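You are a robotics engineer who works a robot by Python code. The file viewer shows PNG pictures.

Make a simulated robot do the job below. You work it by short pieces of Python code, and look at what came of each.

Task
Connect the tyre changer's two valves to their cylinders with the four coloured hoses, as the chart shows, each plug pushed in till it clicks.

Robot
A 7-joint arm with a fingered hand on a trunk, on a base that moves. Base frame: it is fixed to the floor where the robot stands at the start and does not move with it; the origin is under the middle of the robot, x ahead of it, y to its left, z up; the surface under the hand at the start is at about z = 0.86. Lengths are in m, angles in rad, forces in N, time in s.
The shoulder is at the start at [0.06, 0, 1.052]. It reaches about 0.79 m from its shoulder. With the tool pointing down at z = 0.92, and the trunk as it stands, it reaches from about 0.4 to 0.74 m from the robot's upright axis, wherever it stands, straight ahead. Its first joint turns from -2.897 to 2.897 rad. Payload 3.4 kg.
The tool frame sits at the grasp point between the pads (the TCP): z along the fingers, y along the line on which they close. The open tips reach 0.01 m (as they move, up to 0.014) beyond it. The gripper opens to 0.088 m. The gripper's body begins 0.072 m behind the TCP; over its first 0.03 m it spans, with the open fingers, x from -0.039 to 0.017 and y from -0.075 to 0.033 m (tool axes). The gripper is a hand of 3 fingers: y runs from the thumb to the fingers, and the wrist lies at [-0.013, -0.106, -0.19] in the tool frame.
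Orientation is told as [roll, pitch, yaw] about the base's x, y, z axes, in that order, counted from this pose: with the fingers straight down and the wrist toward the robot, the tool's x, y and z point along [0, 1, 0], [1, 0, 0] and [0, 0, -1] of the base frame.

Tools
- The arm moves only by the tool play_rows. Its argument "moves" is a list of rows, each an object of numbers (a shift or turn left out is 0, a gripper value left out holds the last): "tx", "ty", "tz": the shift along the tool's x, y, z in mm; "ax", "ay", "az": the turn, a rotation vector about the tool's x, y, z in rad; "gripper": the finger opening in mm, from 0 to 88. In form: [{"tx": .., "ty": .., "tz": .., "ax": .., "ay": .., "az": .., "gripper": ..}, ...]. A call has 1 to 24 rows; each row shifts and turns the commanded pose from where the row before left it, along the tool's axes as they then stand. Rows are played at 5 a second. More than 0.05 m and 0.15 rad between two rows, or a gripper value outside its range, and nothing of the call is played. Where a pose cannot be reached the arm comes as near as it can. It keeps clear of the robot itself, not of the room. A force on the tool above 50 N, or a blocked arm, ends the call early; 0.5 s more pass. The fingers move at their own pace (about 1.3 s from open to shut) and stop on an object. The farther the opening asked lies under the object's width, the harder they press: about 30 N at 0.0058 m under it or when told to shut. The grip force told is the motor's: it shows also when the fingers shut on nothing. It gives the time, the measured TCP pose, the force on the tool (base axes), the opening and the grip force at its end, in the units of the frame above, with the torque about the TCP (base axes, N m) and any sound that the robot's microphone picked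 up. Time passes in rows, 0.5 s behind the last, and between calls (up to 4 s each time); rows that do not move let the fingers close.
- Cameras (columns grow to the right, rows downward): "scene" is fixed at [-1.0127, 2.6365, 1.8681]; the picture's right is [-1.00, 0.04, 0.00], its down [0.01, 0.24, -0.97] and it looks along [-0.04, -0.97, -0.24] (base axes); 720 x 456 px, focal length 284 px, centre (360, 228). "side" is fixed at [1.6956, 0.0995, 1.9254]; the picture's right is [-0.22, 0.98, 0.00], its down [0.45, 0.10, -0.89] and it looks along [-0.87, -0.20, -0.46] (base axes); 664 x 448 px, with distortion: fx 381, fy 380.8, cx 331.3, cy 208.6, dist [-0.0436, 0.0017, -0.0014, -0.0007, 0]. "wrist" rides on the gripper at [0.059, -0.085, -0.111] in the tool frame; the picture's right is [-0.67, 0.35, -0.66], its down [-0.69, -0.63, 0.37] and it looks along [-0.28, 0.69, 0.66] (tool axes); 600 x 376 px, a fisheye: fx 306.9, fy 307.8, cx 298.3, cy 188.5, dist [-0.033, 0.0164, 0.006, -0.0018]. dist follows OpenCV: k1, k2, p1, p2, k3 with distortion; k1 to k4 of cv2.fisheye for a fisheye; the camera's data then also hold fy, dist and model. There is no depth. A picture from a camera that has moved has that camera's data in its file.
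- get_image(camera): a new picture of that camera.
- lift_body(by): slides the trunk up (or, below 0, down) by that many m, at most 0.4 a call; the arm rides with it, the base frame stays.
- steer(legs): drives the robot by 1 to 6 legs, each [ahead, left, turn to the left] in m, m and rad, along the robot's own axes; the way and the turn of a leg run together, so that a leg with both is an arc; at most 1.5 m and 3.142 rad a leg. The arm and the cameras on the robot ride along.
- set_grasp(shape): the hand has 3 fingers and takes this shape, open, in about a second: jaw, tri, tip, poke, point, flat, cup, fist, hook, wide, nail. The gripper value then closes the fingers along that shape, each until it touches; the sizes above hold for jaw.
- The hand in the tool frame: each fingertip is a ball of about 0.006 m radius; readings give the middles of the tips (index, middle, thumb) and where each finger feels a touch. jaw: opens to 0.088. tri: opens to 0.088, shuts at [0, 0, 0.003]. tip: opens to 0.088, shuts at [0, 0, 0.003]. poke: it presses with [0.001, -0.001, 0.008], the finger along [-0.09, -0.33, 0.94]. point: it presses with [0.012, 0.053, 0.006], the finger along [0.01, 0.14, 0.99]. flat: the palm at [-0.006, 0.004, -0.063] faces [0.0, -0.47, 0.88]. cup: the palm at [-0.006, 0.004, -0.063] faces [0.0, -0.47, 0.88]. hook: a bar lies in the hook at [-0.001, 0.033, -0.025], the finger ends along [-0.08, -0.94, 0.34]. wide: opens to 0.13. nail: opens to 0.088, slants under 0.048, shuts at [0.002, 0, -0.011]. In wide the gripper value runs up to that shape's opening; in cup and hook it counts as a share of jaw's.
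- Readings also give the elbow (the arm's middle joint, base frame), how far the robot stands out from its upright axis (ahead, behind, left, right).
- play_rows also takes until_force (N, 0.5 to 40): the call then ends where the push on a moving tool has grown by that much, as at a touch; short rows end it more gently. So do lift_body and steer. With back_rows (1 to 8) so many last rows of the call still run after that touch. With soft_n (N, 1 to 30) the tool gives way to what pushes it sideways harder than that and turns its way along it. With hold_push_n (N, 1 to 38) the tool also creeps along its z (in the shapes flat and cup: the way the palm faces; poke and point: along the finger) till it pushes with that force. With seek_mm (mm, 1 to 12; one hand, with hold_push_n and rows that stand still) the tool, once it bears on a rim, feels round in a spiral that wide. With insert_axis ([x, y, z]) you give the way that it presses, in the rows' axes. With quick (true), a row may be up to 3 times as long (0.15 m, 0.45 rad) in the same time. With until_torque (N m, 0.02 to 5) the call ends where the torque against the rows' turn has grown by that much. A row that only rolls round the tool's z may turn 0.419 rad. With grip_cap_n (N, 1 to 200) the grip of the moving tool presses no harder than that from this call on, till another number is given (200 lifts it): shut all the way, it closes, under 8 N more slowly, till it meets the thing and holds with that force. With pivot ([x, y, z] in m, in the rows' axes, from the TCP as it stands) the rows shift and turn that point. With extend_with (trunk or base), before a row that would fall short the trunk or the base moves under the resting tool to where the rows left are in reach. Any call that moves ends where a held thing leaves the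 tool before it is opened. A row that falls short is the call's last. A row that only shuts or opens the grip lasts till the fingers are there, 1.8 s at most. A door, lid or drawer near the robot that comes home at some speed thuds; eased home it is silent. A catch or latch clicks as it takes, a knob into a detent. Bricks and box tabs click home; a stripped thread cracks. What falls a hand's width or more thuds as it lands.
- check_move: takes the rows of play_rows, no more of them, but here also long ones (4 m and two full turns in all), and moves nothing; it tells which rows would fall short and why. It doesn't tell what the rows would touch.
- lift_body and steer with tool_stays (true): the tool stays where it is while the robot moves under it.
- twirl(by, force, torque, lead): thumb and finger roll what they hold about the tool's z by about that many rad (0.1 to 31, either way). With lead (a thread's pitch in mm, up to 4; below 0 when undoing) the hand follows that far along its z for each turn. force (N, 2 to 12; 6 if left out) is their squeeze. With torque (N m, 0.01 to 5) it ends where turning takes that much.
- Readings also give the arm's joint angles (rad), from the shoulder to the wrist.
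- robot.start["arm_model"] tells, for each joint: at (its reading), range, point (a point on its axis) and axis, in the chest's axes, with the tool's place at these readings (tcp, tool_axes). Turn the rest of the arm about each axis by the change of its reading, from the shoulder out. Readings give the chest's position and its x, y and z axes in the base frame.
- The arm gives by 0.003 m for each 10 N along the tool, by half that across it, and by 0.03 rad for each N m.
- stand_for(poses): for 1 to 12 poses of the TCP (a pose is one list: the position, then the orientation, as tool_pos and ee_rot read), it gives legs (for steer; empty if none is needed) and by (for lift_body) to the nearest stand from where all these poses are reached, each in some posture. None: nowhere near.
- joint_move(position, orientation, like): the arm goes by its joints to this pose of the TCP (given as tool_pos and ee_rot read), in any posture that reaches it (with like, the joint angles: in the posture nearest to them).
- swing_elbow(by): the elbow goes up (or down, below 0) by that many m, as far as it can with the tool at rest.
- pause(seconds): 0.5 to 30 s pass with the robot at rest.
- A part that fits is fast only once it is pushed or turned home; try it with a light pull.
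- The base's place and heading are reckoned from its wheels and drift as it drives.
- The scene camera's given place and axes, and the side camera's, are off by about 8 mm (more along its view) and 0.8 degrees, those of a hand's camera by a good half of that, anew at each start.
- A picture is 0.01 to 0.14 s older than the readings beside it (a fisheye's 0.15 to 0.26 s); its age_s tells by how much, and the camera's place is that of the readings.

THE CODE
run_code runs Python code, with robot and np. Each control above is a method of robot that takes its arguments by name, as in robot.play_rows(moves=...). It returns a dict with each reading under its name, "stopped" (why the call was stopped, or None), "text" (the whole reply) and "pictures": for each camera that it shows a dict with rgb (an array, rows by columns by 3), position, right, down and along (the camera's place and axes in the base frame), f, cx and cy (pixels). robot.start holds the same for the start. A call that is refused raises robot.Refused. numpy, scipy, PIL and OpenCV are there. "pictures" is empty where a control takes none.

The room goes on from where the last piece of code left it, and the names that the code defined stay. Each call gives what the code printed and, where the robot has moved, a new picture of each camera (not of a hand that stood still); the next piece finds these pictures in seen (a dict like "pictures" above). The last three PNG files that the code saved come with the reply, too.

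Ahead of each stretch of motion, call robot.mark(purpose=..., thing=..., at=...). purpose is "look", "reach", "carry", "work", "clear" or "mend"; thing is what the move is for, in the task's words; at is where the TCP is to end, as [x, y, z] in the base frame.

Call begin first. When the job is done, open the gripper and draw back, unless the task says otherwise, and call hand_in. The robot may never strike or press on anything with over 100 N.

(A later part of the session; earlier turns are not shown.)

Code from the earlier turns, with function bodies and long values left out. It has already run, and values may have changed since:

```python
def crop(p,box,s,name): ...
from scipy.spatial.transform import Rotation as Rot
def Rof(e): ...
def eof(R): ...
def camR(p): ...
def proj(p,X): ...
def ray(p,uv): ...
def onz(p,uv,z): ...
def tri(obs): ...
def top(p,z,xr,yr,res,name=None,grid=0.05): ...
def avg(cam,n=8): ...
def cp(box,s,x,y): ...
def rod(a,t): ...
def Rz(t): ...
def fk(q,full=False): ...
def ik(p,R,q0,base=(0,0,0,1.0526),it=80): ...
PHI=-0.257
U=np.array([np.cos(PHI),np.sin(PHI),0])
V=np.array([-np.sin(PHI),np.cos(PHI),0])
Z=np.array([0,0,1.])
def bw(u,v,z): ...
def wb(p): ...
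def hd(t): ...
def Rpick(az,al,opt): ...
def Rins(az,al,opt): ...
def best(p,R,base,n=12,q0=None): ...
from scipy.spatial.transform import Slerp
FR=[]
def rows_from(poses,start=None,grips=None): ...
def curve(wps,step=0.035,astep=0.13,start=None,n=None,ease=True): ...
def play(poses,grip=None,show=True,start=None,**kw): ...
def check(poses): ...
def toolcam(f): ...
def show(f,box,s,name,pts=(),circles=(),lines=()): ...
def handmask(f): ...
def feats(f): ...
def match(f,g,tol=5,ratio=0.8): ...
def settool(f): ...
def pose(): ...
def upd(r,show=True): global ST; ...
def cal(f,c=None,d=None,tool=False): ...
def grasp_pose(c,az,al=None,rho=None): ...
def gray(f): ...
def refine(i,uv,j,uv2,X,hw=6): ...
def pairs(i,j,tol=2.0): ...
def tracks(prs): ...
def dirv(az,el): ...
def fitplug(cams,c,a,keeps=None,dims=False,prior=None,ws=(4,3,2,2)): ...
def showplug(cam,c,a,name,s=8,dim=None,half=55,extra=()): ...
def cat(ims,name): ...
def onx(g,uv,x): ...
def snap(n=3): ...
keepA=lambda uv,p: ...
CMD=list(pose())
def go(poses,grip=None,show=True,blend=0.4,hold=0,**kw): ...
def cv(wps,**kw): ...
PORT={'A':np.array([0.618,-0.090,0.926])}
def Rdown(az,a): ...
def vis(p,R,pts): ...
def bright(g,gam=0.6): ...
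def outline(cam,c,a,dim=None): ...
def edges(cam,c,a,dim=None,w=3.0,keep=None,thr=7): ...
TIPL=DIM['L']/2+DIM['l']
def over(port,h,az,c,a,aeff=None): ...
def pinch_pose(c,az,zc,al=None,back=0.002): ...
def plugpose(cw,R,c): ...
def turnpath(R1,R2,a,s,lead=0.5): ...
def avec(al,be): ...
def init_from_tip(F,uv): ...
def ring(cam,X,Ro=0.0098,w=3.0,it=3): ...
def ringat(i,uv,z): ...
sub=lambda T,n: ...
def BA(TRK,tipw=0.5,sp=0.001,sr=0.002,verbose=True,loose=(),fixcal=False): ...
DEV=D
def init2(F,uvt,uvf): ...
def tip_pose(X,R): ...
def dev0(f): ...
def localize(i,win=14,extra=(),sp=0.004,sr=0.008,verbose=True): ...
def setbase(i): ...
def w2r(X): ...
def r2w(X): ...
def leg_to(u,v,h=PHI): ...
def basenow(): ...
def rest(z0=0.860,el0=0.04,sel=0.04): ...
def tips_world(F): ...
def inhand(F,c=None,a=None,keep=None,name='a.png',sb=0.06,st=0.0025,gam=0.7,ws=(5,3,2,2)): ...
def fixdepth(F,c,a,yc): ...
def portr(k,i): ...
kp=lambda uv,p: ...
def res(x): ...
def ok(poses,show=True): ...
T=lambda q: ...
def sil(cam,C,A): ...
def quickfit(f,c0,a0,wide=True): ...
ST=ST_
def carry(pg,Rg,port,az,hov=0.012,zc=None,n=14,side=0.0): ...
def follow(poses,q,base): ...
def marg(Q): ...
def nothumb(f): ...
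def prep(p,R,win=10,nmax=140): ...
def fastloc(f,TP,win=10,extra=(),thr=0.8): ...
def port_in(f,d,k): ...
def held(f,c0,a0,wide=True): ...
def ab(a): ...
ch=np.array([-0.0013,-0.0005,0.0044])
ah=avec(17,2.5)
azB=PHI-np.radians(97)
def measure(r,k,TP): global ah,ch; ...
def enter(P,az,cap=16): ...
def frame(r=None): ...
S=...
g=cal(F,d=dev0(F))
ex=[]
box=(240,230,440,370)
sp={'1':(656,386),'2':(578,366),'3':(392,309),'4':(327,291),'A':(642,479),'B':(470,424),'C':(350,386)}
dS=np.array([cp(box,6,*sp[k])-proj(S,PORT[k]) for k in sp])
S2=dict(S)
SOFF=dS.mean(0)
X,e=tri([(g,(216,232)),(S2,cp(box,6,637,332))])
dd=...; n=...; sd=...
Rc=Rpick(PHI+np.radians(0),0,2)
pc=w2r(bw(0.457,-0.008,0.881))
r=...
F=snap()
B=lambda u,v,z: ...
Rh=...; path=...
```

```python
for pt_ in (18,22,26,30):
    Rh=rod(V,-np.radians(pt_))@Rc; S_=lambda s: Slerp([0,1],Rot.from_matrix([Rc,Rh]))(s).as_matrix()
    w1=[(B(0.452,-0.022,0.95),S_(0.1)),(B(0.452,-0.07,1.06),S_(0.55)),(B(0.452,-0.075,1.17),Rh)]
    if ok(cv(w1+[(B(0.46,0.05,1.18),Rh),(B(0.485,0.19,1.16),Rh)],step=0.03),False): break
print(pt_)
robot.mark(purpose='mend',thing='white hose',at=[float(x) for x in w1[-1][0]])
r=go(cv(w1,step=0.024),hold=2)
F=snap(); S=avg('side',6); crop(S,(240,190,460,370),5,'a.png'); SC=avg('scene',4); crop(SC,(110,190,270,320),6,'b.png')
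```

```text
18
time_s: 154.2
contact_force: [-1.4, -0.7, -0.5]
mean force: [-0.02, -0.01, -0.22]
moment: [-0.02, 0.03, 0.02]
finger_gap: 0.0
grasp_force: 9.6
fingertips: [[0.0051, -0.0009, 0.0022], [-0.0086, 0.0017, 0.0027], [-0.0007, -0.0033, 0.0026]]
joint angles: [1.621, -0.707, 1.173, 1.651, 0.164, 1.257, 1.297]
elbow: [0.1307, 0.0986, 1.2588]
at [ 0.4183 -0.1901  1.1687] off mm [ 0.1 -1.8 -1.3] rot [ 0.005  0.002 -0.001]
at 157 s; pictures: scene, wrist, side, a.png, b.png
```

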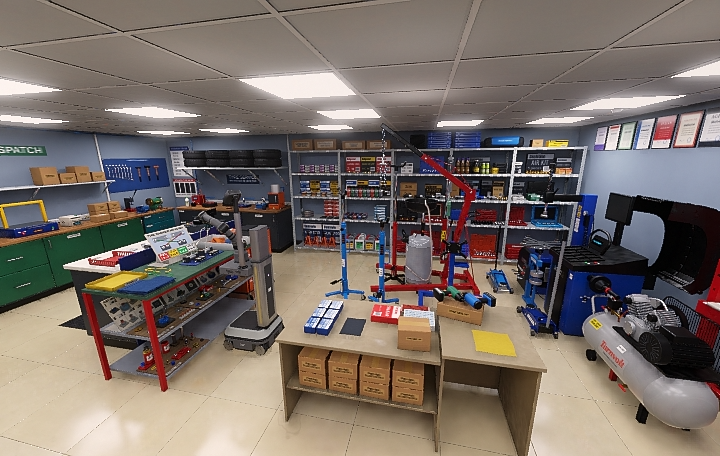

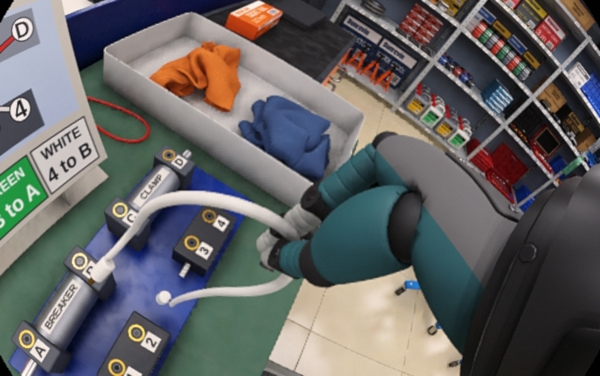

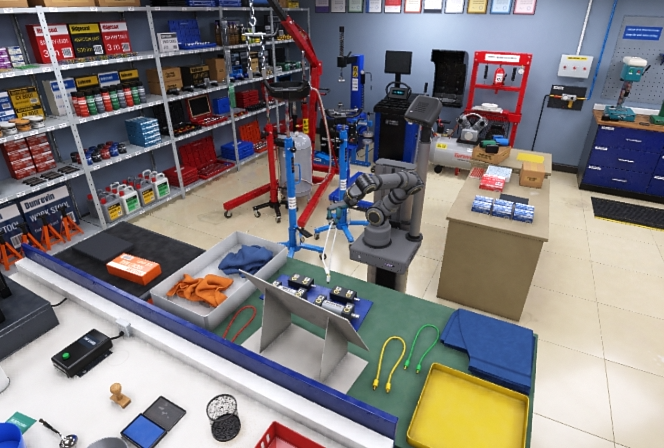

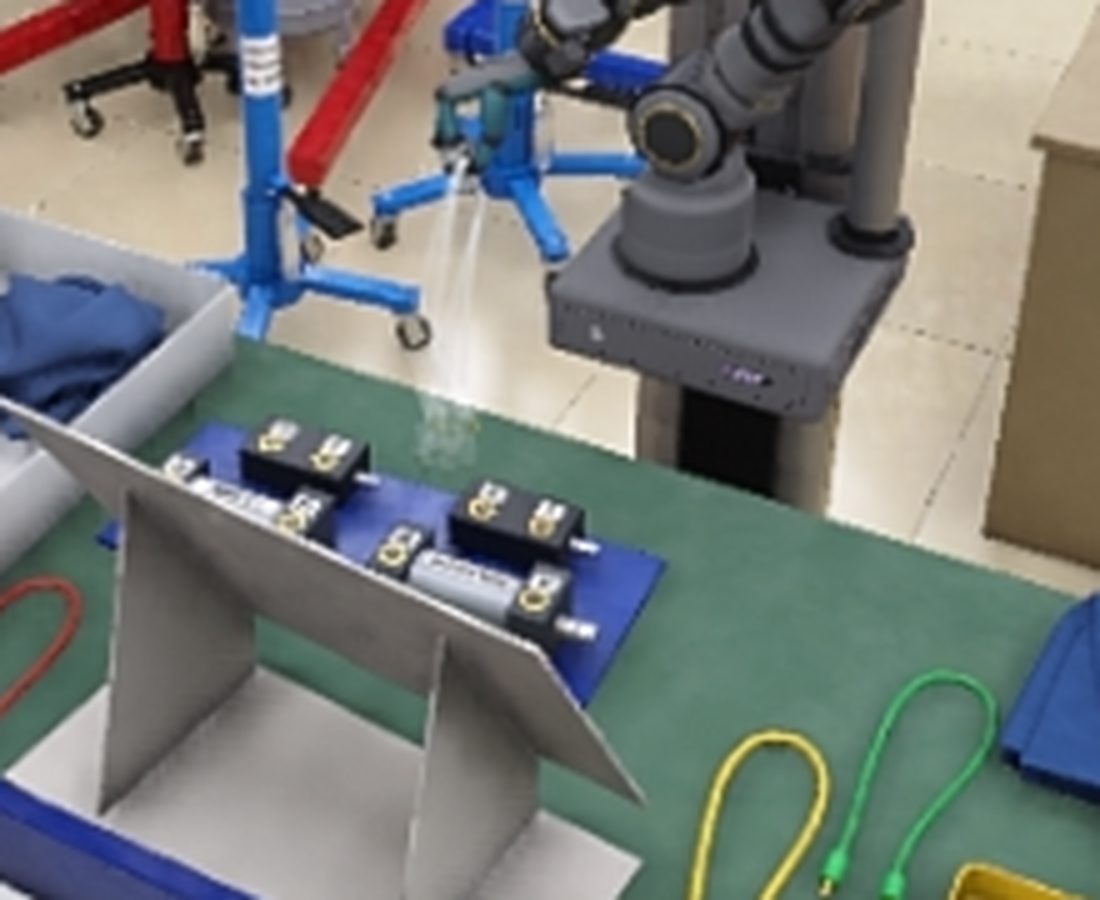

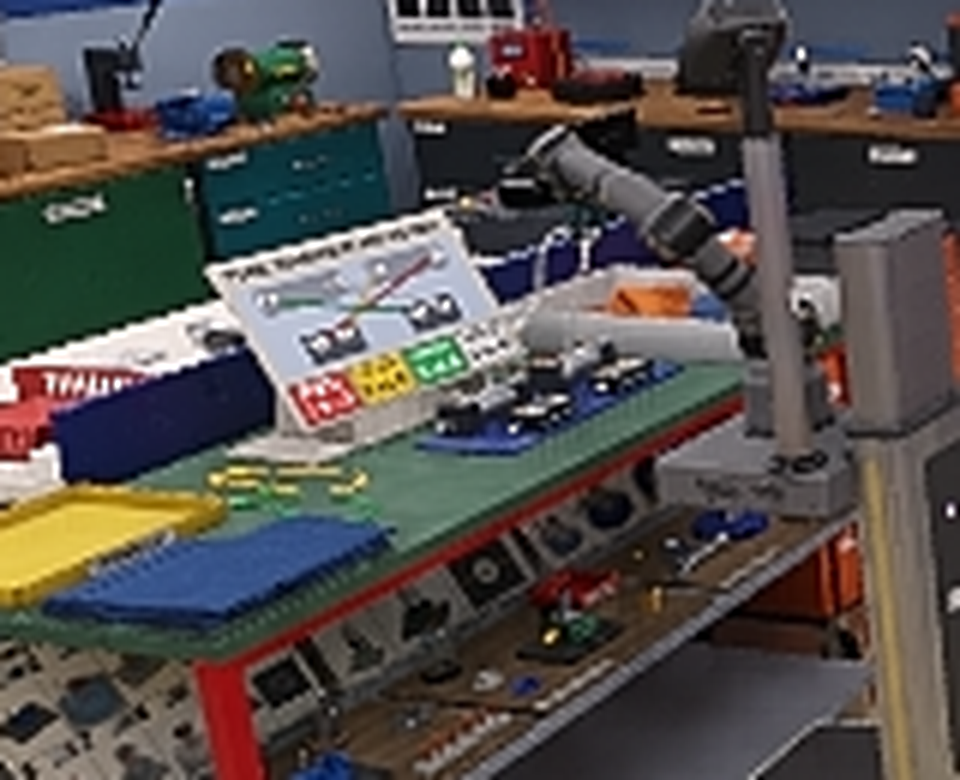

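```python
w=dict(seen['wrist']); settool(w); g=cal(w); s=dict(seen['side']); s['cx']+=SOFF[0]; s['cy']+=SOFF[1]
cat([crop(w,(40,170,320,340),3,'a.png'),crop(s,(300,210,360,300),6,'b.png')],'a.png')
def onv(g,uv,v): d=ray(g,uv); return g['position']+d*(v-g['position']@V)/(d@V)
for nm,uv in (('rear',(100,272)),('front',(163,297))):
    for v in (-0.095,-0.075,-0.055): X=onv(g,uv,v); print(nm,np.round(wb(X),3),np.round(proj(s,X),1))
```

```text
rear [ 0.671 -0.095  0.693] [304.2 347.1]
rear [ 0.631 -0.075  0.815] [312.5 320.7]
rear [ 0.591 -0.055  0.937] [321.2 292.9]
front [ 0.52  -0.095  0.857] [321.3 295.1]
front [ 0.511 -0.075  0.946] [326.4 278.5]
front [ 0.501 -0.055  1.035] [331.7 260.9]
at 157 s; pictures: b.png, a.png
```

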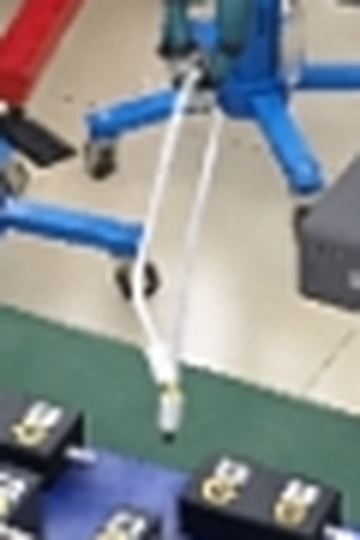

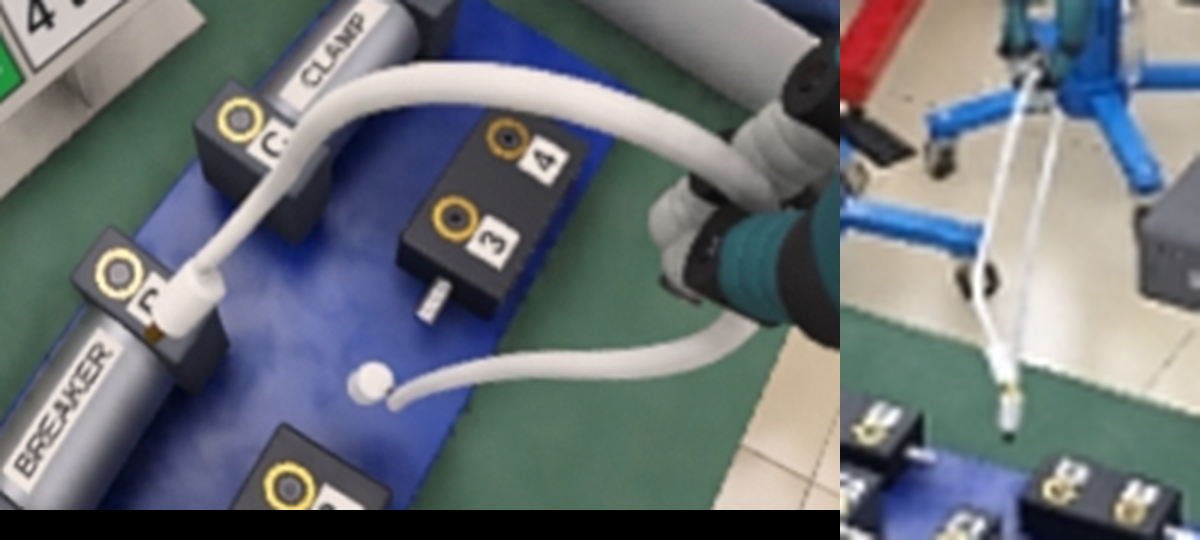

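```python
Rp=lambda pt_,yaw=0: Rz(np.radians(yaw))@rod(V,-np.radians(pt_))@Rc
for pt_,yw in ((14,0),(18,0),(22,0),(18,10),(24,10),(28,15)):
    w2=[(B(0.445,0.05,1.17),Rp((18+pt_)/2,yw/2)),(B(0.44,0.2,1.15),Rp(pt_,yw)),(B(0.44,0.265,1.105),Rp(pt_,yw))]
    w3=[(B(0.44,0.245,1.075),Rp(pt_-2,yw)),(B(0.435,0.17,1.04),Rp(pt_*0.5,yw/2)),(B(0.428,0.09,0.97),Rp(2,-5)),(B(0.42,0.04,0.885),Rp(0,-10))]
    g_=ok(cv(w2+w3,step=0.03)); print(pt_,yw,g_)
    if g_: break
if g_:
    robot.mark(purpose='mend',thing='white hose',at=[float(x) for x in w3[-1][0]])
    r=go(cv(w2,step=0.026)+curve(w3,start=w2[-1],step=0.024),hold=1)
    F=snap(); S=avg('side',6); crop(S,(280,230,480,370),6,'a.png')
```

```text
14 0 True
time_s: 169.1
contact_force: [0.2, 0.8, -0.1]
moment: [0.01, -0.01, 0.0]
finger_gap: 0.0
grasp_force: 10.4
fingertips: [[0.0051, -0.0009, 0.0022], [-0.0086, 0.0017, 0.0027], [-0.0007, -0.0033, 0.0026]]
joint angles: [1.723, -1.185, 1.761, 1.81, 0.564, 1.281, 1.62]
elbow: [0.1814, 0.1672, 1.1436]
at [ 0.4202 -0.0692  0.8857] off mm [ 3.2 -0.3  0.7] rot [0.007 0.002 0.001]
at 169 s; pictures: scene, wrist, side, a.png
```

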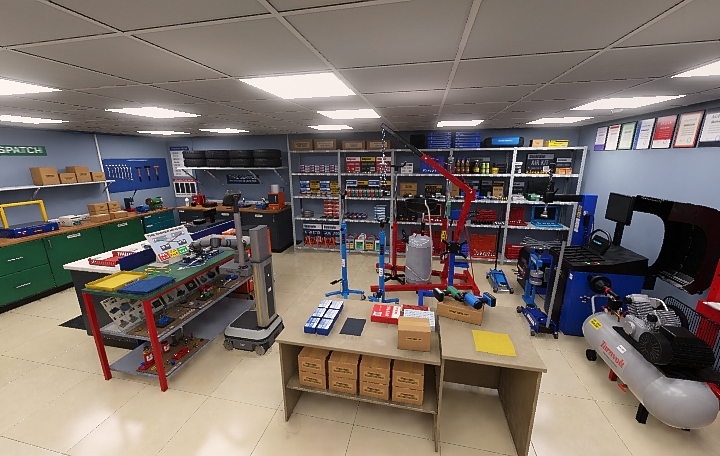

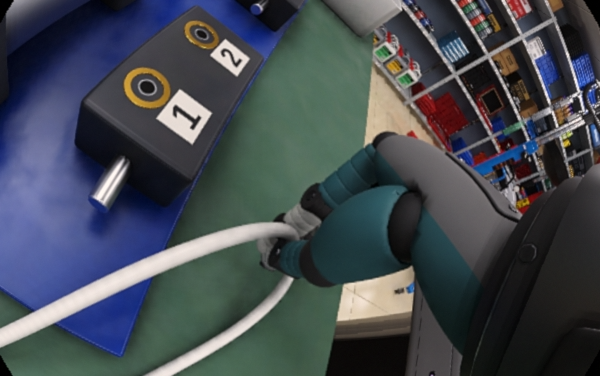

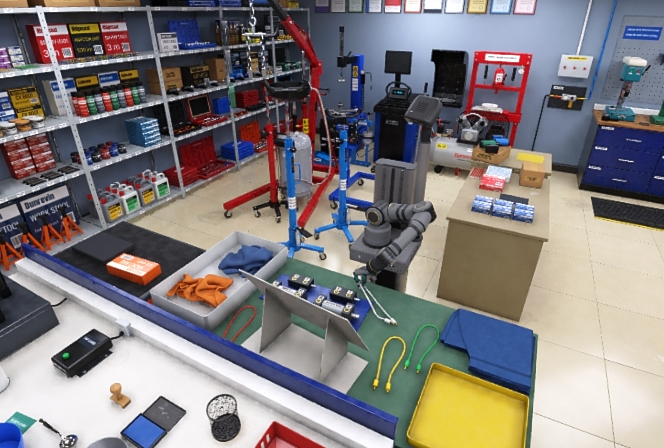

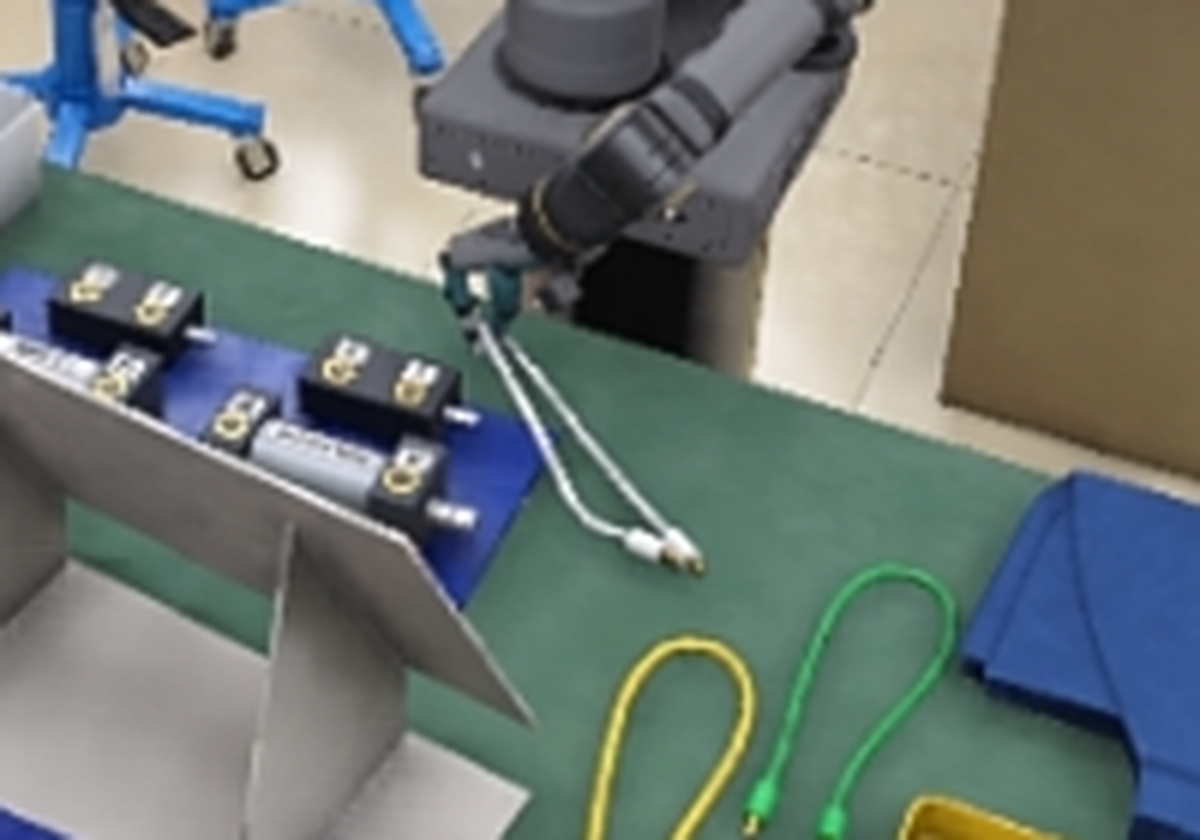

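```python
S2=dict(S); S2['cx']+=SOFF[0]; S2['cy']+=SOFF[1]; box=(280,230,480,370)
for nm,a_,b_ in (('rear',(643,543),(678,559)),('front',(682,548),(700,568))):
    X=onz(S2,cp(box,6,*a_),0.867); Y=onz(S2,cp(box,6,*b_),0.867); print(nm,np.round(wb(X),3),np.degrees(np.arctan2(*wb(Y-X)[1::-1])))
p,R=CMD
pv,Rv=grasp_pose(B(0.495,0.205,0.925),PHI+np.radians(75))
S_=lambda s: Slerp([0,1],Rot.from_matrix([R,Rv]))(s).as_matrix()
rel=[(p-Z*0.004,R),(p-Z*0.008,R),(p-Z*0.010,R),(p-Z*0.010,R),(p-Z*0.010,R)]
up=curve([(p+Z*0.03,S_(0.02)),(p+Z*0.065+V*0.05+U*0.02,S_(0.3)),(pv,Rv)],start=rel[-1],step=0.032,astep=0.125)
print(ok(rel+up),len(up))
robot.mark(purpose='reach',thing='plug of the white hose',at=[float(x) for x in pv])
r=go(rel+up,grip=[0,20,44,44,44]+[44]*6+[30]*(len(up)-6),hold=1,grip_cap_n=200)
F=snap(); crop(bright(F,0.8),(130,110,430,376),3,'a.png'); S=avg('side',6); crop(S,(280,230,480,370),6,'b.png')
```

```text
rear [0.542 0.206 0.867] 82.54415860213076
front [0.535 0.23  0.867] 54.339853992861705
True 15
time_s: 173.6
contact_force: [0.3, 0.0, 0.1]
moment: [-0.01, 0.0, 0.01]
finger_gap: 0.0286
grasp_force: 0.0
fingertips: [[0.0051, 0.0208, 0.0028], [-0.0092, 0.0214, 0.0034], [0.0005, -0.0217, 0.0031]]
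joint angles: [1.614, -0.641, 2.03, 1.958, 0.497, 0.26, 0.583]
elbow: [0.1308, 0.1073, 1.2528]
at [0.5333 0.0704 0.9288] off mm [ 1.7 -0.6  0.3] rot [-0.004  0.001 -0.002]
at 174 s; pictures: scene, wrist, side, a.png, b.png
```

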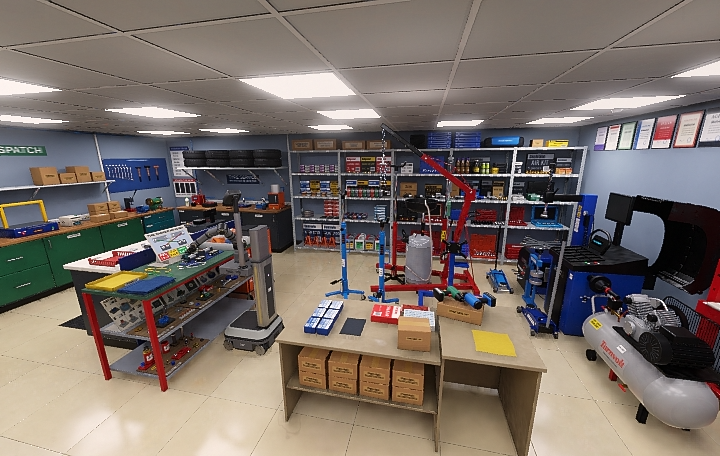

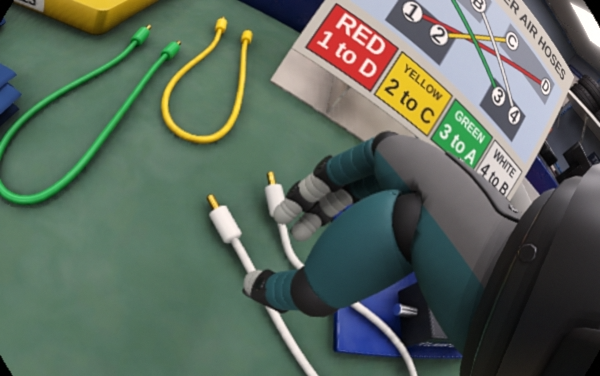

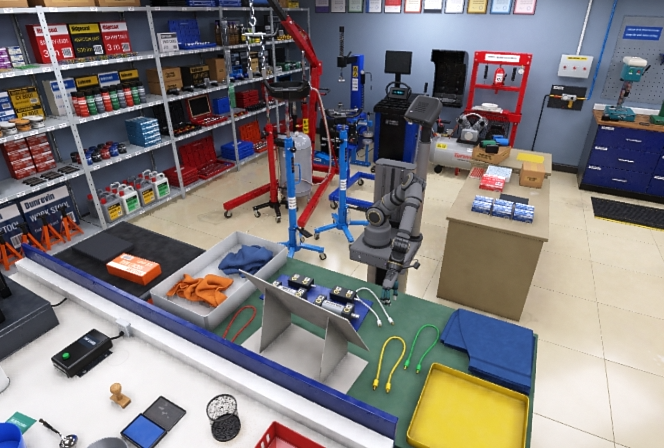

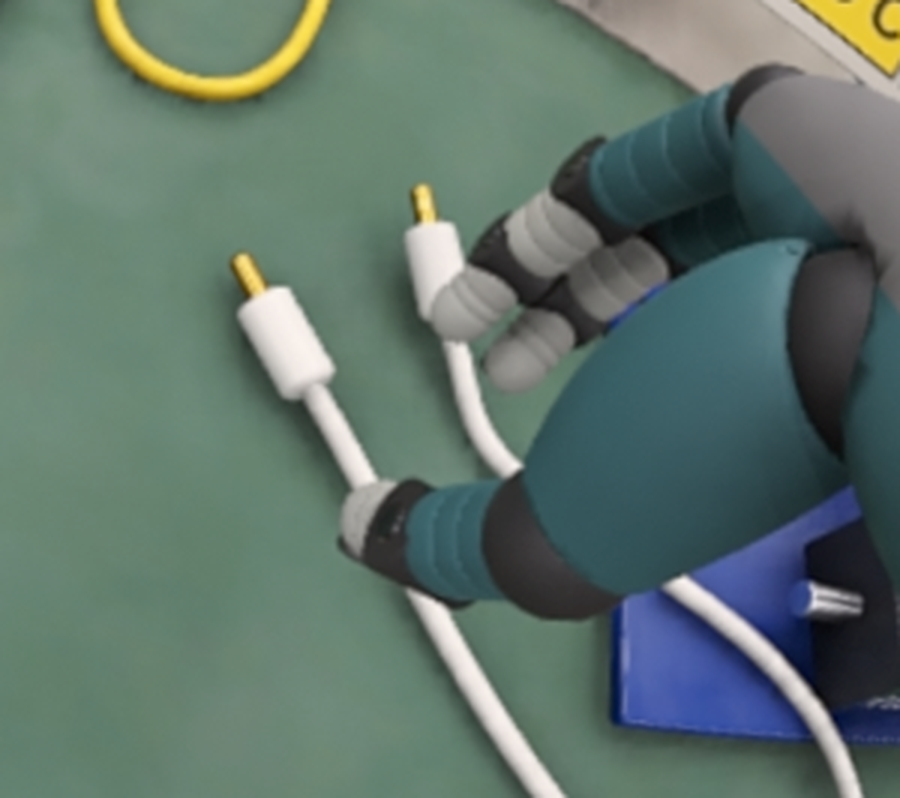

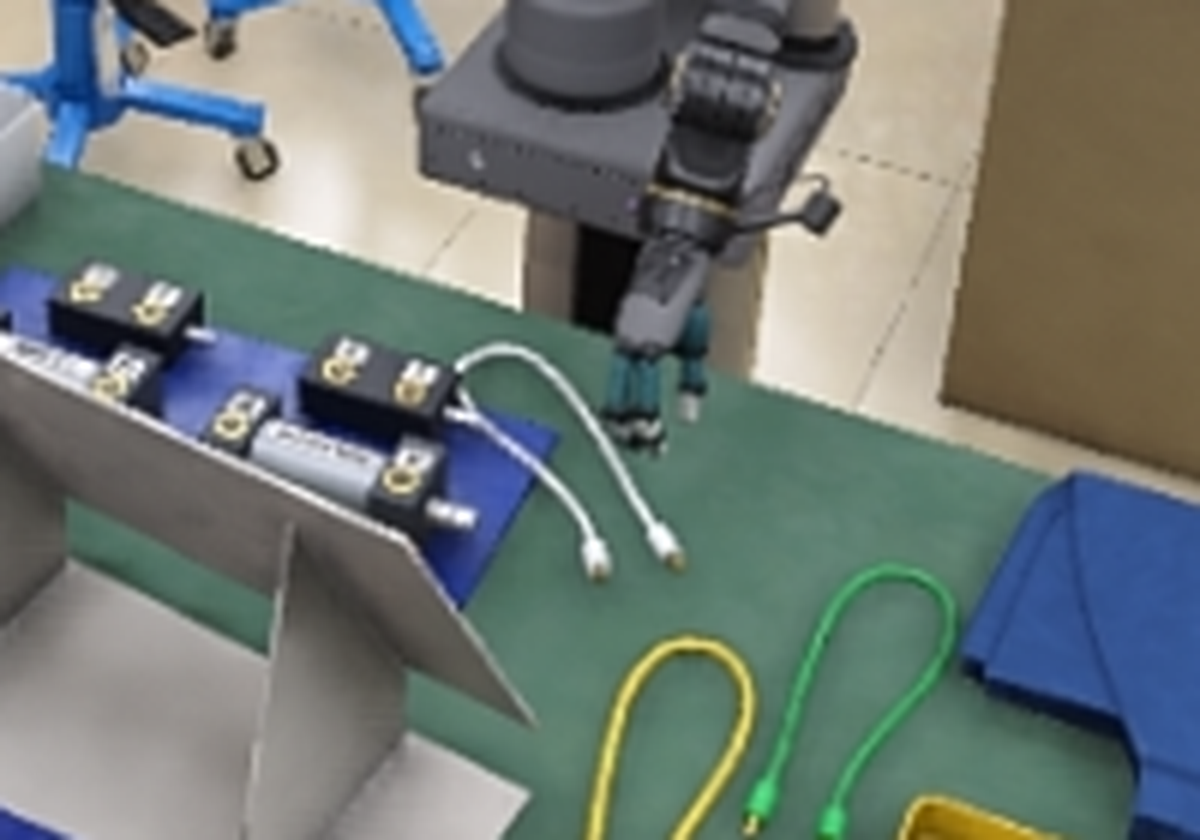

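```python
def notfingers(f,rad=15):
    g=cal(f,tool=True); T=proj(g,np.array(f['st']['fingertips'])); k=nothumb(f)
    return lambda uv,p: k(uv,p) and np.linalg.norm(uv-T[0])>rad and np.linalg.norm(uv-T[1])>rad and not (uv[0]>T[0][0] and uv[1]>T[0][1]-12-(uv[0]-T[0][0])*0.8)
def guess(g,uvc,uvt,z=0.8675):
    c=onz(g,uvc,z); a=onz(g,uvt,z)-c; return c,a/np.linalg.norm(a)
g=cal(F); FA=F
cW,aW,_=fitplug([g],*guess(g,(275,199),(270.5,172)),keeps=[notfingers(F)],prior=rest(el0=0,sel=0.04)); print(wb(cW),aW,np.degrees(np.arctan2(aW[1],aW[0])-PHI))
c2,a2,_=fitplug([g],*guess(g,(225,224),(210,195)),prior=rest(el0=0,sel=0.04)); print(wb(c2),a2,np.degrees(np.arctan2(a2[1],a2[0])-PHI))
cat([showplug(g,cW,aW,None,s=5),showplug(g,c2,a2,None,s=5)],'a.png')
GP=np.array([-0.0008,0,0.003]); RHO=np.radians(4.5)
azW=np.arctan2(aW[1],aW[0]); pg,Rg=grasp_pose(cW,azW)
path=cv([(pg+Z*0.03,Rg),(pg+Z*0.016,Rg)],step=0.025,astep=0.11)
full=curve(carry(pg,Rg,w2r(PORT['B']),azB),start=(pg,Rg),step=0.04,astep=0.14)
print(len(path),len(full),ok(path+[(pg,Rg)]+full))
```

```text
fit n [45] rms px 0.43 sd mm/mrad [ 0.4  0.3  0.4 14.6 19.6]
[0.57808363 0.18687234 0.8687122 ] [0.97008385 0.20270091 0.13360266] 26.52726991229662
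fit n [57] rms px 0.31 sd mm/mrad [ 0.3  0.1  0.4 11.7 18.3]
[0.5383408  0.22131602 0.86762691] [0.84157934 0.53678483 0.06005209] 47.25598132549853
would fall short: row 16 (row 16: the arm is stretched; short by 0.01 m and 0.07 rad; another posture of the arm reaches the last pose; with extend_with the robot looks for a place from which the rows are in reach)
10 15 False
at 174 s; pictures: scene, wrist, side, a.png
```

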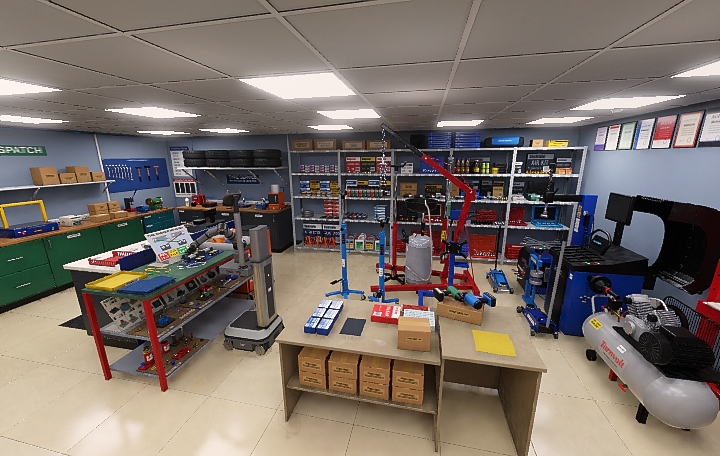

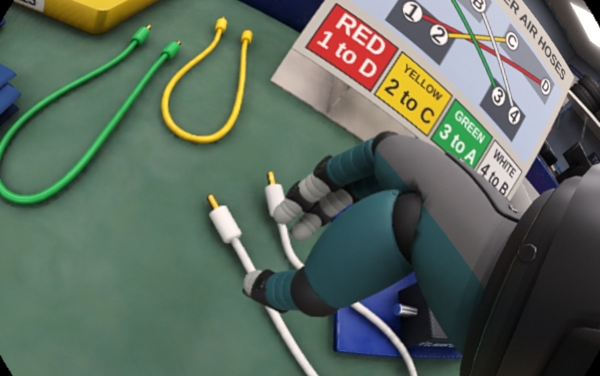

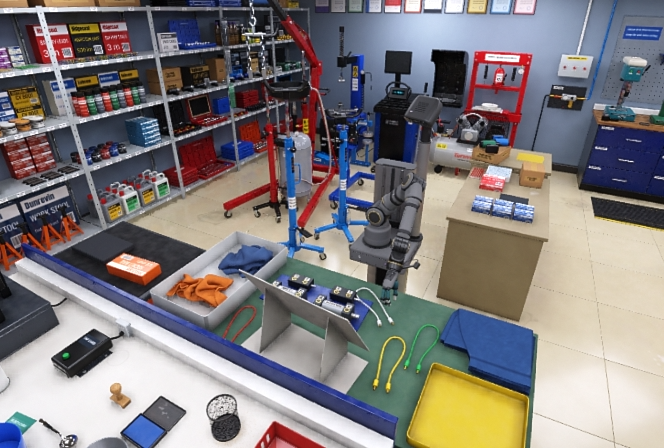

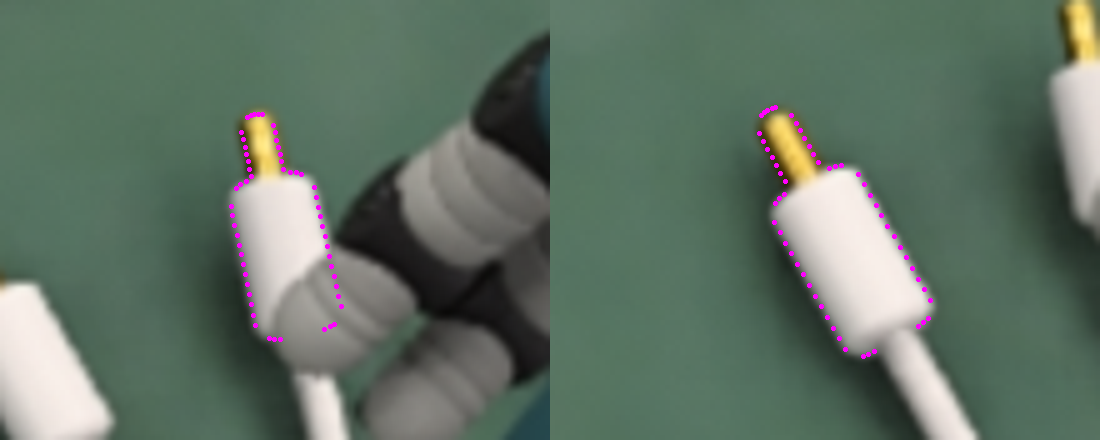

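```python
def carry(pg,Rg,port,az,hov=0.012,zc=None,side=0.0,lead=1,geo=False):
    """way from the grasp pose to the hover over a port: the plug rises, swings down and travels in one curve"""
    R2=Rdown(az,ah); c1=pg+Rg@ch; c2=port+Z*(hov+TIPL); zc=zc or c2[2]+0.015; out=[]
    d=c2-c1; nrm=np.cross(Z,d); nrm/=np.linalg.norm(nrm); sl=Slerp([0,1],Rot.from_matrix([Rg,R2]))
    for s in np.linspace(0,1,41)[1:]:
        sm=lambda x: (lambda y: y*y*(3-2*y))(np.clip(x,0,1))
        h=sm((s-0.08)/0.87); c=c1+d*h+nrm*side*np.sin(np.pi*h)
        c[2]=c1[2]+(zc-c1[2])*(1-(1-min(s/0.45,1))**2)+(c2[2]-zc)*sm((s-0.72)/0.28)
        t=np.clip((s-0.05)/0.88,0,1); R=sl(t).as_matrix() if geo else turnpath(Rg,R2,ah,t,lead); out.append((c-R@ch,R))
    return out
ch=np.array([-0.0008,-0.0005,0.003]); ah=avec(13,2.5)
for kw in (dict(geo=True),dict(lead=0.7),dict(lead=0.5),dict(geo=True,side=-0.03),dict(lead=0.7,side=-0.03),dict(lead=0.6,side=-0.05)):
    full=curve(carry(pg,Rg,w2r(PORT['B']),azB,**kw),start=(pg,Rg),step=0.042,astep=0.143)
    print(kw,len(full),ok(path[1::2]+[(pg,Rg)]+full))
```

```text
{'geo': True} 15 True
{'lead': 0.7} 15 True
{'lead': 0.5} 16 True
{'geo': True, 'side': -0.03} 15 True
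{'lead': 0.7, 'side': -0.03} 15 True
{'lead': 0.6, 'side': -0.05} 15 True
at 174 s; pictures: scene, wrist, side
```

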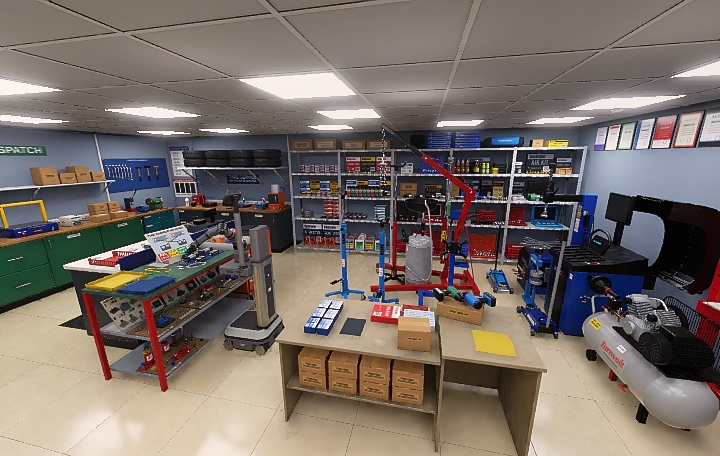

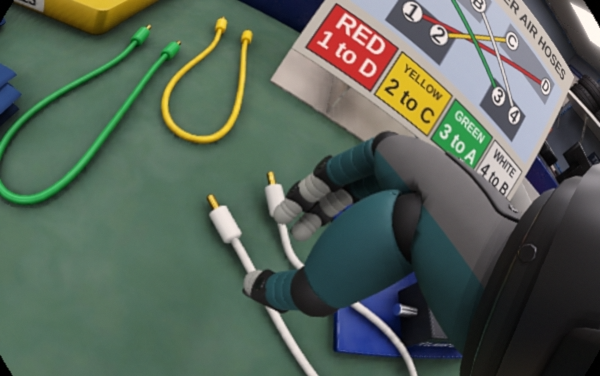

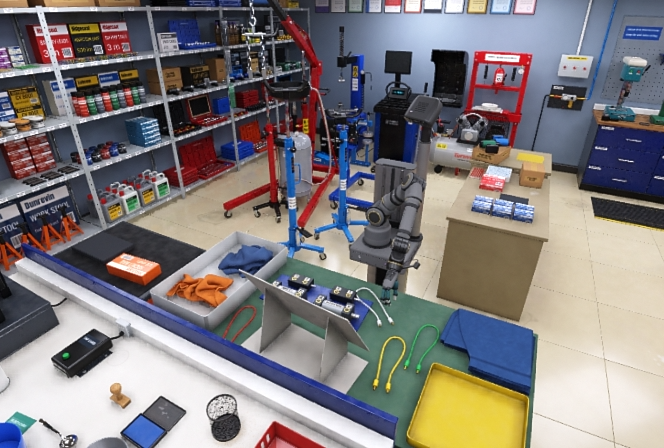

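```python
robot.mark(purpose='reach',thing='plug of the white hose',at=[float(x) for x in pg])
r=go(path,grip=24,hold=1,show=False)
F=snap()
def refit(Fa,Fb,c,a):
    c1,a1,_=fitplug([cal(Fb)],c,a,keeps=[nothumb(Fb)],prior=rest(el0=a[2],sel=0.04),ws=(6,4,2))
    ga=cal(Fa); ga['position']=ga['position']+(c1-c)*[1,1,0]
    c2,a2,_=fitplug([ga,cal(Fb)],c1,a1,keeps=[notfingers(Fa),nothumb(Fb)],prior=rest(el0=0,sel=0.1),ws=(3,2,2))
    c3,a3,_=fitplug([cal(Fb)],c2,a2,keeps=[nothumb(Fb)],prior=rest(el0=a2[2],sel=0.01),ws=(2,2))
    print(np.round(c3,4),'az',round(np.degrees(np.arctan2(a3[1],a3[0])-PHI),1),'el',round(np.degrees(np.arcsin(a3[2])),1),'moved',np.round((c3-c)*1000,1)); return c3,a3
cW,aW=refit(FA,F,cW,aW); showplug(cal(F),cW,aW,'a.png',extra=tips_world(F))
```

```text
at [0.6077 0.0338 0.8882] off mm [ 1.  -0.2  0.4] rot [ 0.001 -0.001 -0.004]
fit n [37] rms px 0.25 sd mm/mrad [ 0.1  0.4  0.5 16.4 24.7]
fit n [44, 37] rms px 0.34 sd mm/mrad [ 0.1  0.1  0.2  9.9 13.4]
fit n [37] rms px 0.24 sd mm/mrad [0.1 0.3 0.4 8.7 9.7]
[0.6024 0.0314 0.8689] az 27.6 el 8.7 moved [-4.2 -2.4  0.2]
at 176 s; pictures: scene, wrist, side, a.png
```

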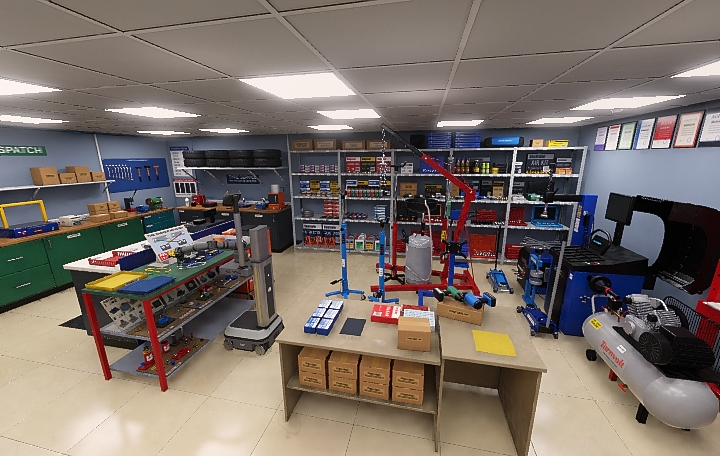

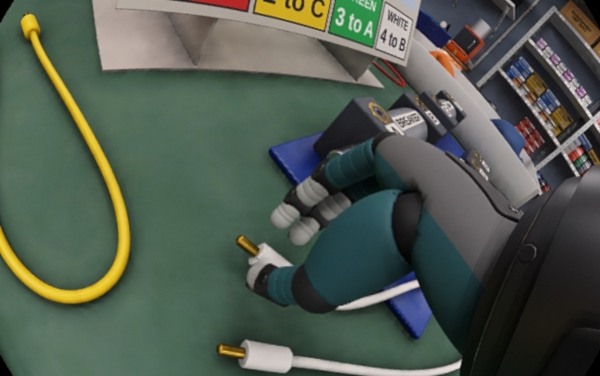

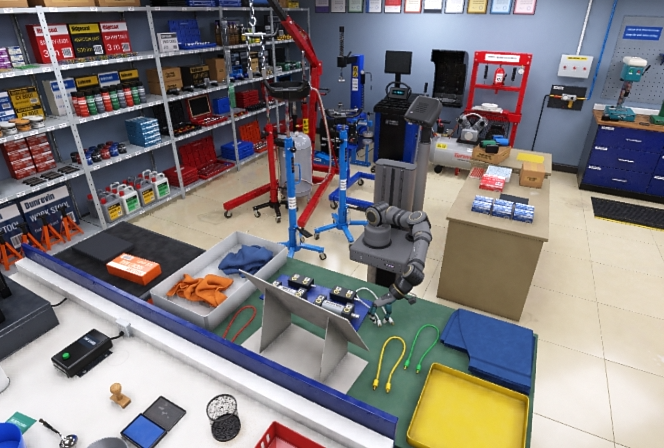

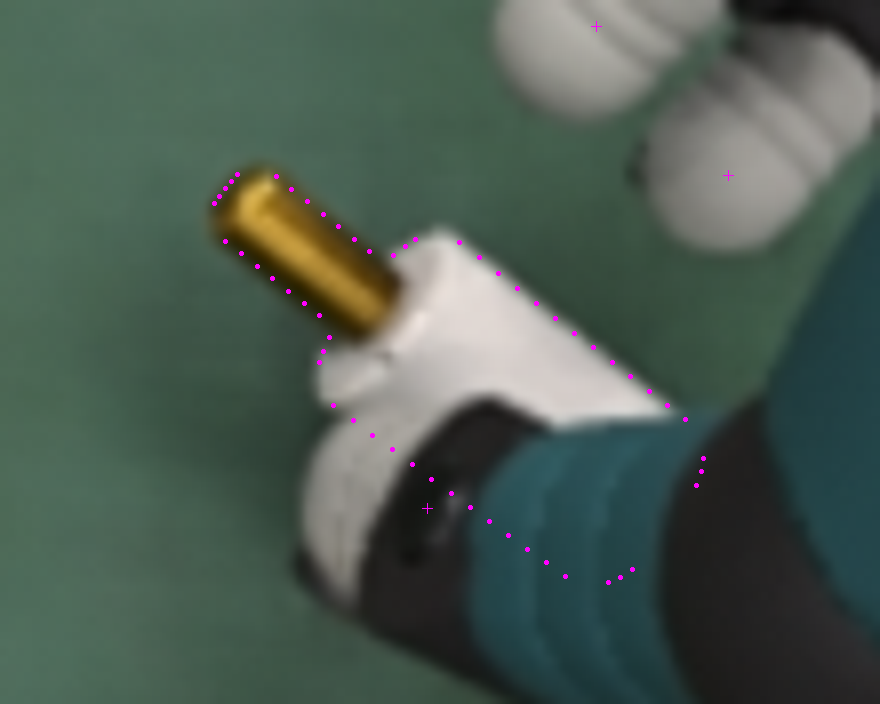

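```python
ga,gb=cal(FA),cal(F)
cA,aA,_=fitplug([ga],*guess(ga,(275,199),(270.5,172)),keeps=[notfingers(FA)],prior=rest(el0=0.14,sel=0.02))
print('rear',tri([(ga,proj(ga,cA+aA*0.02)),(gb,proj(gb,cW+aW*0.02))]),cW+aW*0.02)
c2b,a2b,_=fitplug([gb],*guess(gb,(266,357),(218,350)),prior=rest(el0=0.05,sel=0.04),ws=(6,4,2)); print(c2b,a2b,c2,a2)
print('front',tri([(ga,proj(ga,c2)),(gb,proj(gb,c2b))]))
c4,a4,_=fitplug([gb],cW,aW,keeps=[nothumb(F)]); print('free',c4,a4)
c4,a4,_=fitplug([gb],c2b,a2b); print('free front',c4,a4)
F2=snap(); print(np.abs(F2['rgb'].astype(int)-F['rgb'])[225:270,230:290].mean())
```

```text
fit n [44] rms px 0.38 sd mm/mrad [ 0.4  0.2  0.4 13.  15.2]
rear (array([0.62153445, 0.0401887 , 0.87723605]), [array([ 0.8, -0.2]), array([-0.8,  1. ])]) [0.62171225 0.03575114 0.87197439]
fit n [55] rms px 0.25 sd mm/mrad [ 0.1  0.2  0.4  4.2 16.4]
[0.57623315 0.07536816 0.86752403] [0.85077879 0.51725587 0.09285375] [0.57691416 0.07721172 0.86762691] [0.84157934 0.53678483 0.06005209]
front (array([0.57659788, 0.07664409, 0.86850954]), [array([ 1.2, -0. ]), array([-1. ,  1.3])])
fit n [35] rms px 0.18 sd mm/mrad [ 0.1  1.3  1.7 18.3 32. ]
free [0.60244296 0.03509694 0.87386875] [0.94493139 0.24700003 0.21469898]
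fit n [55] rms px 0.21 sd mm/mrad [ 0.2  0.3  0.7  4.6 20.9]
free front [0.57588925 0.07490413 0.86629379] [0.85345727 0.51581018 0.07450195]
0.7296296296296296
at 176 s; pictures: none, as the robot has not moved
```

```python
ia=[k for k,f in enumerate(FR) if f is FA][0]; ib=[k for k,f in enumerate(FR) if f is F][0]
localize(ia); localize(ib)
ga,gb=cal(FA,d=DEV[ia]),cal(F,d=DEV[ib])
cf,af,_=fitplug([ga,gb],r2w(c2b),a2b); print('front',cf,af)
cr,ar,_=fitplug([ga,gb],r2w(np.array([0.6024,0.0351,0.874])),dirv(PHI+np.radians(28),0.18),keeps=[notfingers(FA),nothumb(F)]); print('rear',cr,ar)
cat([showplug(ga,cr,ar,None,s=5),showplug(gb,cr,ar,None,s=5)],'a.png')
def m2r(X,f,d): return f['tp']+Rot.from_rotvec(d[3:]).as_matrix().T@(X-f['tp']-d[:3])
print(m2r(cr,F,DEV[ib]),m2r(cf,F,DEV[ib]),np.degrees([np.arctan2(ar[1],ar[0])-PHI,np.arcsin(ar[2])]))
```

```text
localized 598 inl 595 med px 0.1 dev [-2.3 -0.2  0.6 -0.2  3.3 -4.9] sd [0.3 0.2 0.3 0.5 1.  1. ] extra []
localized 213 inl 212 med px 0.16 dev [-1.7  2.2  0.7 -0.8 -0.4  4.8] sd [0.6 0.7 0.4 1.  1.6 1.6] extra []
fit n [57, 55] rms px 0.36 sd mm/mrad [ 0.1  0.1  0.1  4.2 11.1]
front [0.5742057  0.07733588 0.86865618] [0.85285423 0.5201304  0.04586968]
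fit n [44, 37] rms px 0.31 sd mm/mrad [ 0.1  0.1  0.2 11.4 16.1]
rear [0.60073919 0.03533045 0.8722865 ] [0.95595191 0.23841323 0.17121646]
[0.6024313  0.03312611 0.87159462] [0.57609641 0.07526023 0.86800968] [28.72883238  9.85855416]
at 176 s; pictures: a.png
```

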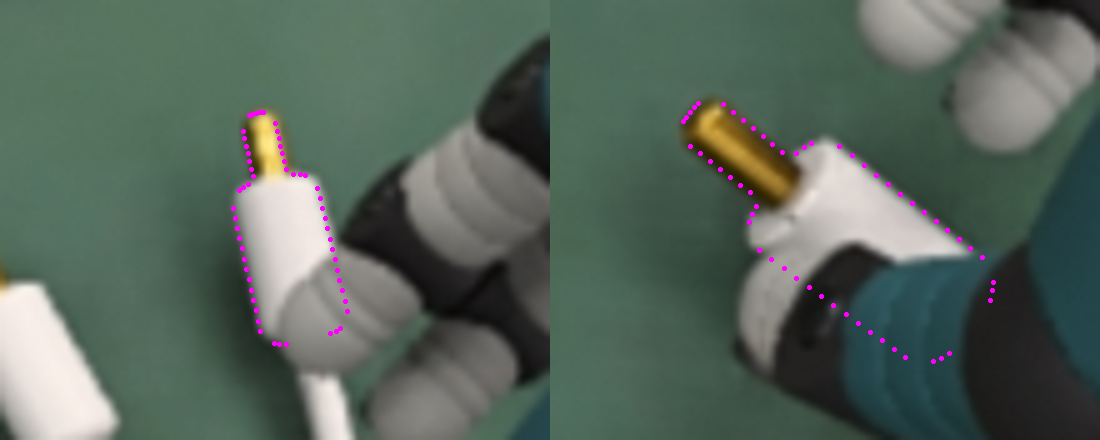

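```python
cW=m2r(cr,F,DEV[ib])-Z*0.0003; aW=Rz(-DEV[ib][5])@ar
def grasp3(c,a,al=13,rho=3.5,gp=(-0.0008,-0.0004,0.0025)):
    az=np.arctan2(a[1],a[0]); _,R=grasp_pose(c,az,np.radians(al)+np.arcsin(a[2]),np.radians(rho)); return c-R@np.array(gp),R
pg,Rg=grasp3(cW,aW,al=12.5,rho=1.5); print(pg,[np.round((pg+Rg@np.array(t))[2],4) for t in ST['fingertips']])
p,R=pose(); off=CMD[0]-p; tgt=pg+off*0.5
r=go(cv([(tgt+Z*0.008,Rg),(tgt,Rg)],n=5),hold=1,until_force=3)
Fo=snap(); co,ao,_=fitplug([cal(Fo)],cW,aW,keeps=[nothumb(Fo)],prior=lambda c,a:np.r_[(c[2]-cW[2])/0.0005,(a[2]-aW[2])/0.02]); print('in tool',np.round(Fo['tR'].T@(co-Fo['tp'])*1000,1),ab(Fo['tR'].T@ao))
showplug(cal(Fo),co,ao,'a.png',extra=tips_world(Fo))
```

```text
[0.60230485 0.03275409 0.87392056] [np.float64(0.8734), np.float64(0.8669), np.float64(0.8708)]
time_s: 177.8
contact_force: [0.0, -0.6, 1.9]
moment: [-0.03, -0.03, 0.01]
finger_gap: 0.0219
grasp_force: 0.1
fingertips: [[0.0048, 0.0182, 0.003], [-0.0086, 0.0185, 0.0031], [-0.0002, -0.0182, 0.0028]]
touch: [-, [-0.0126, 0.0155, 0.0102], -]
joint angles: [1.798, -1.232, 1.95, 1.463, 0.51, 0.712, 1.597]
elbow: [0.1961, 0.1632, 1.1244]
at [0.6012 0.0317 0.8742] off mm [-0.8 -1.1  0.5] rot [-0.001  0.    -0.   ]
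fit n [49] rms px 0.28 sd mm/mrad [ 0.1  0.2  0.3 12.3 16.7]
in tool [-0.3 -0.6  2.8] [13.3  1.5]
at 178 s; pictures: scene, wrist, side, a.png
```

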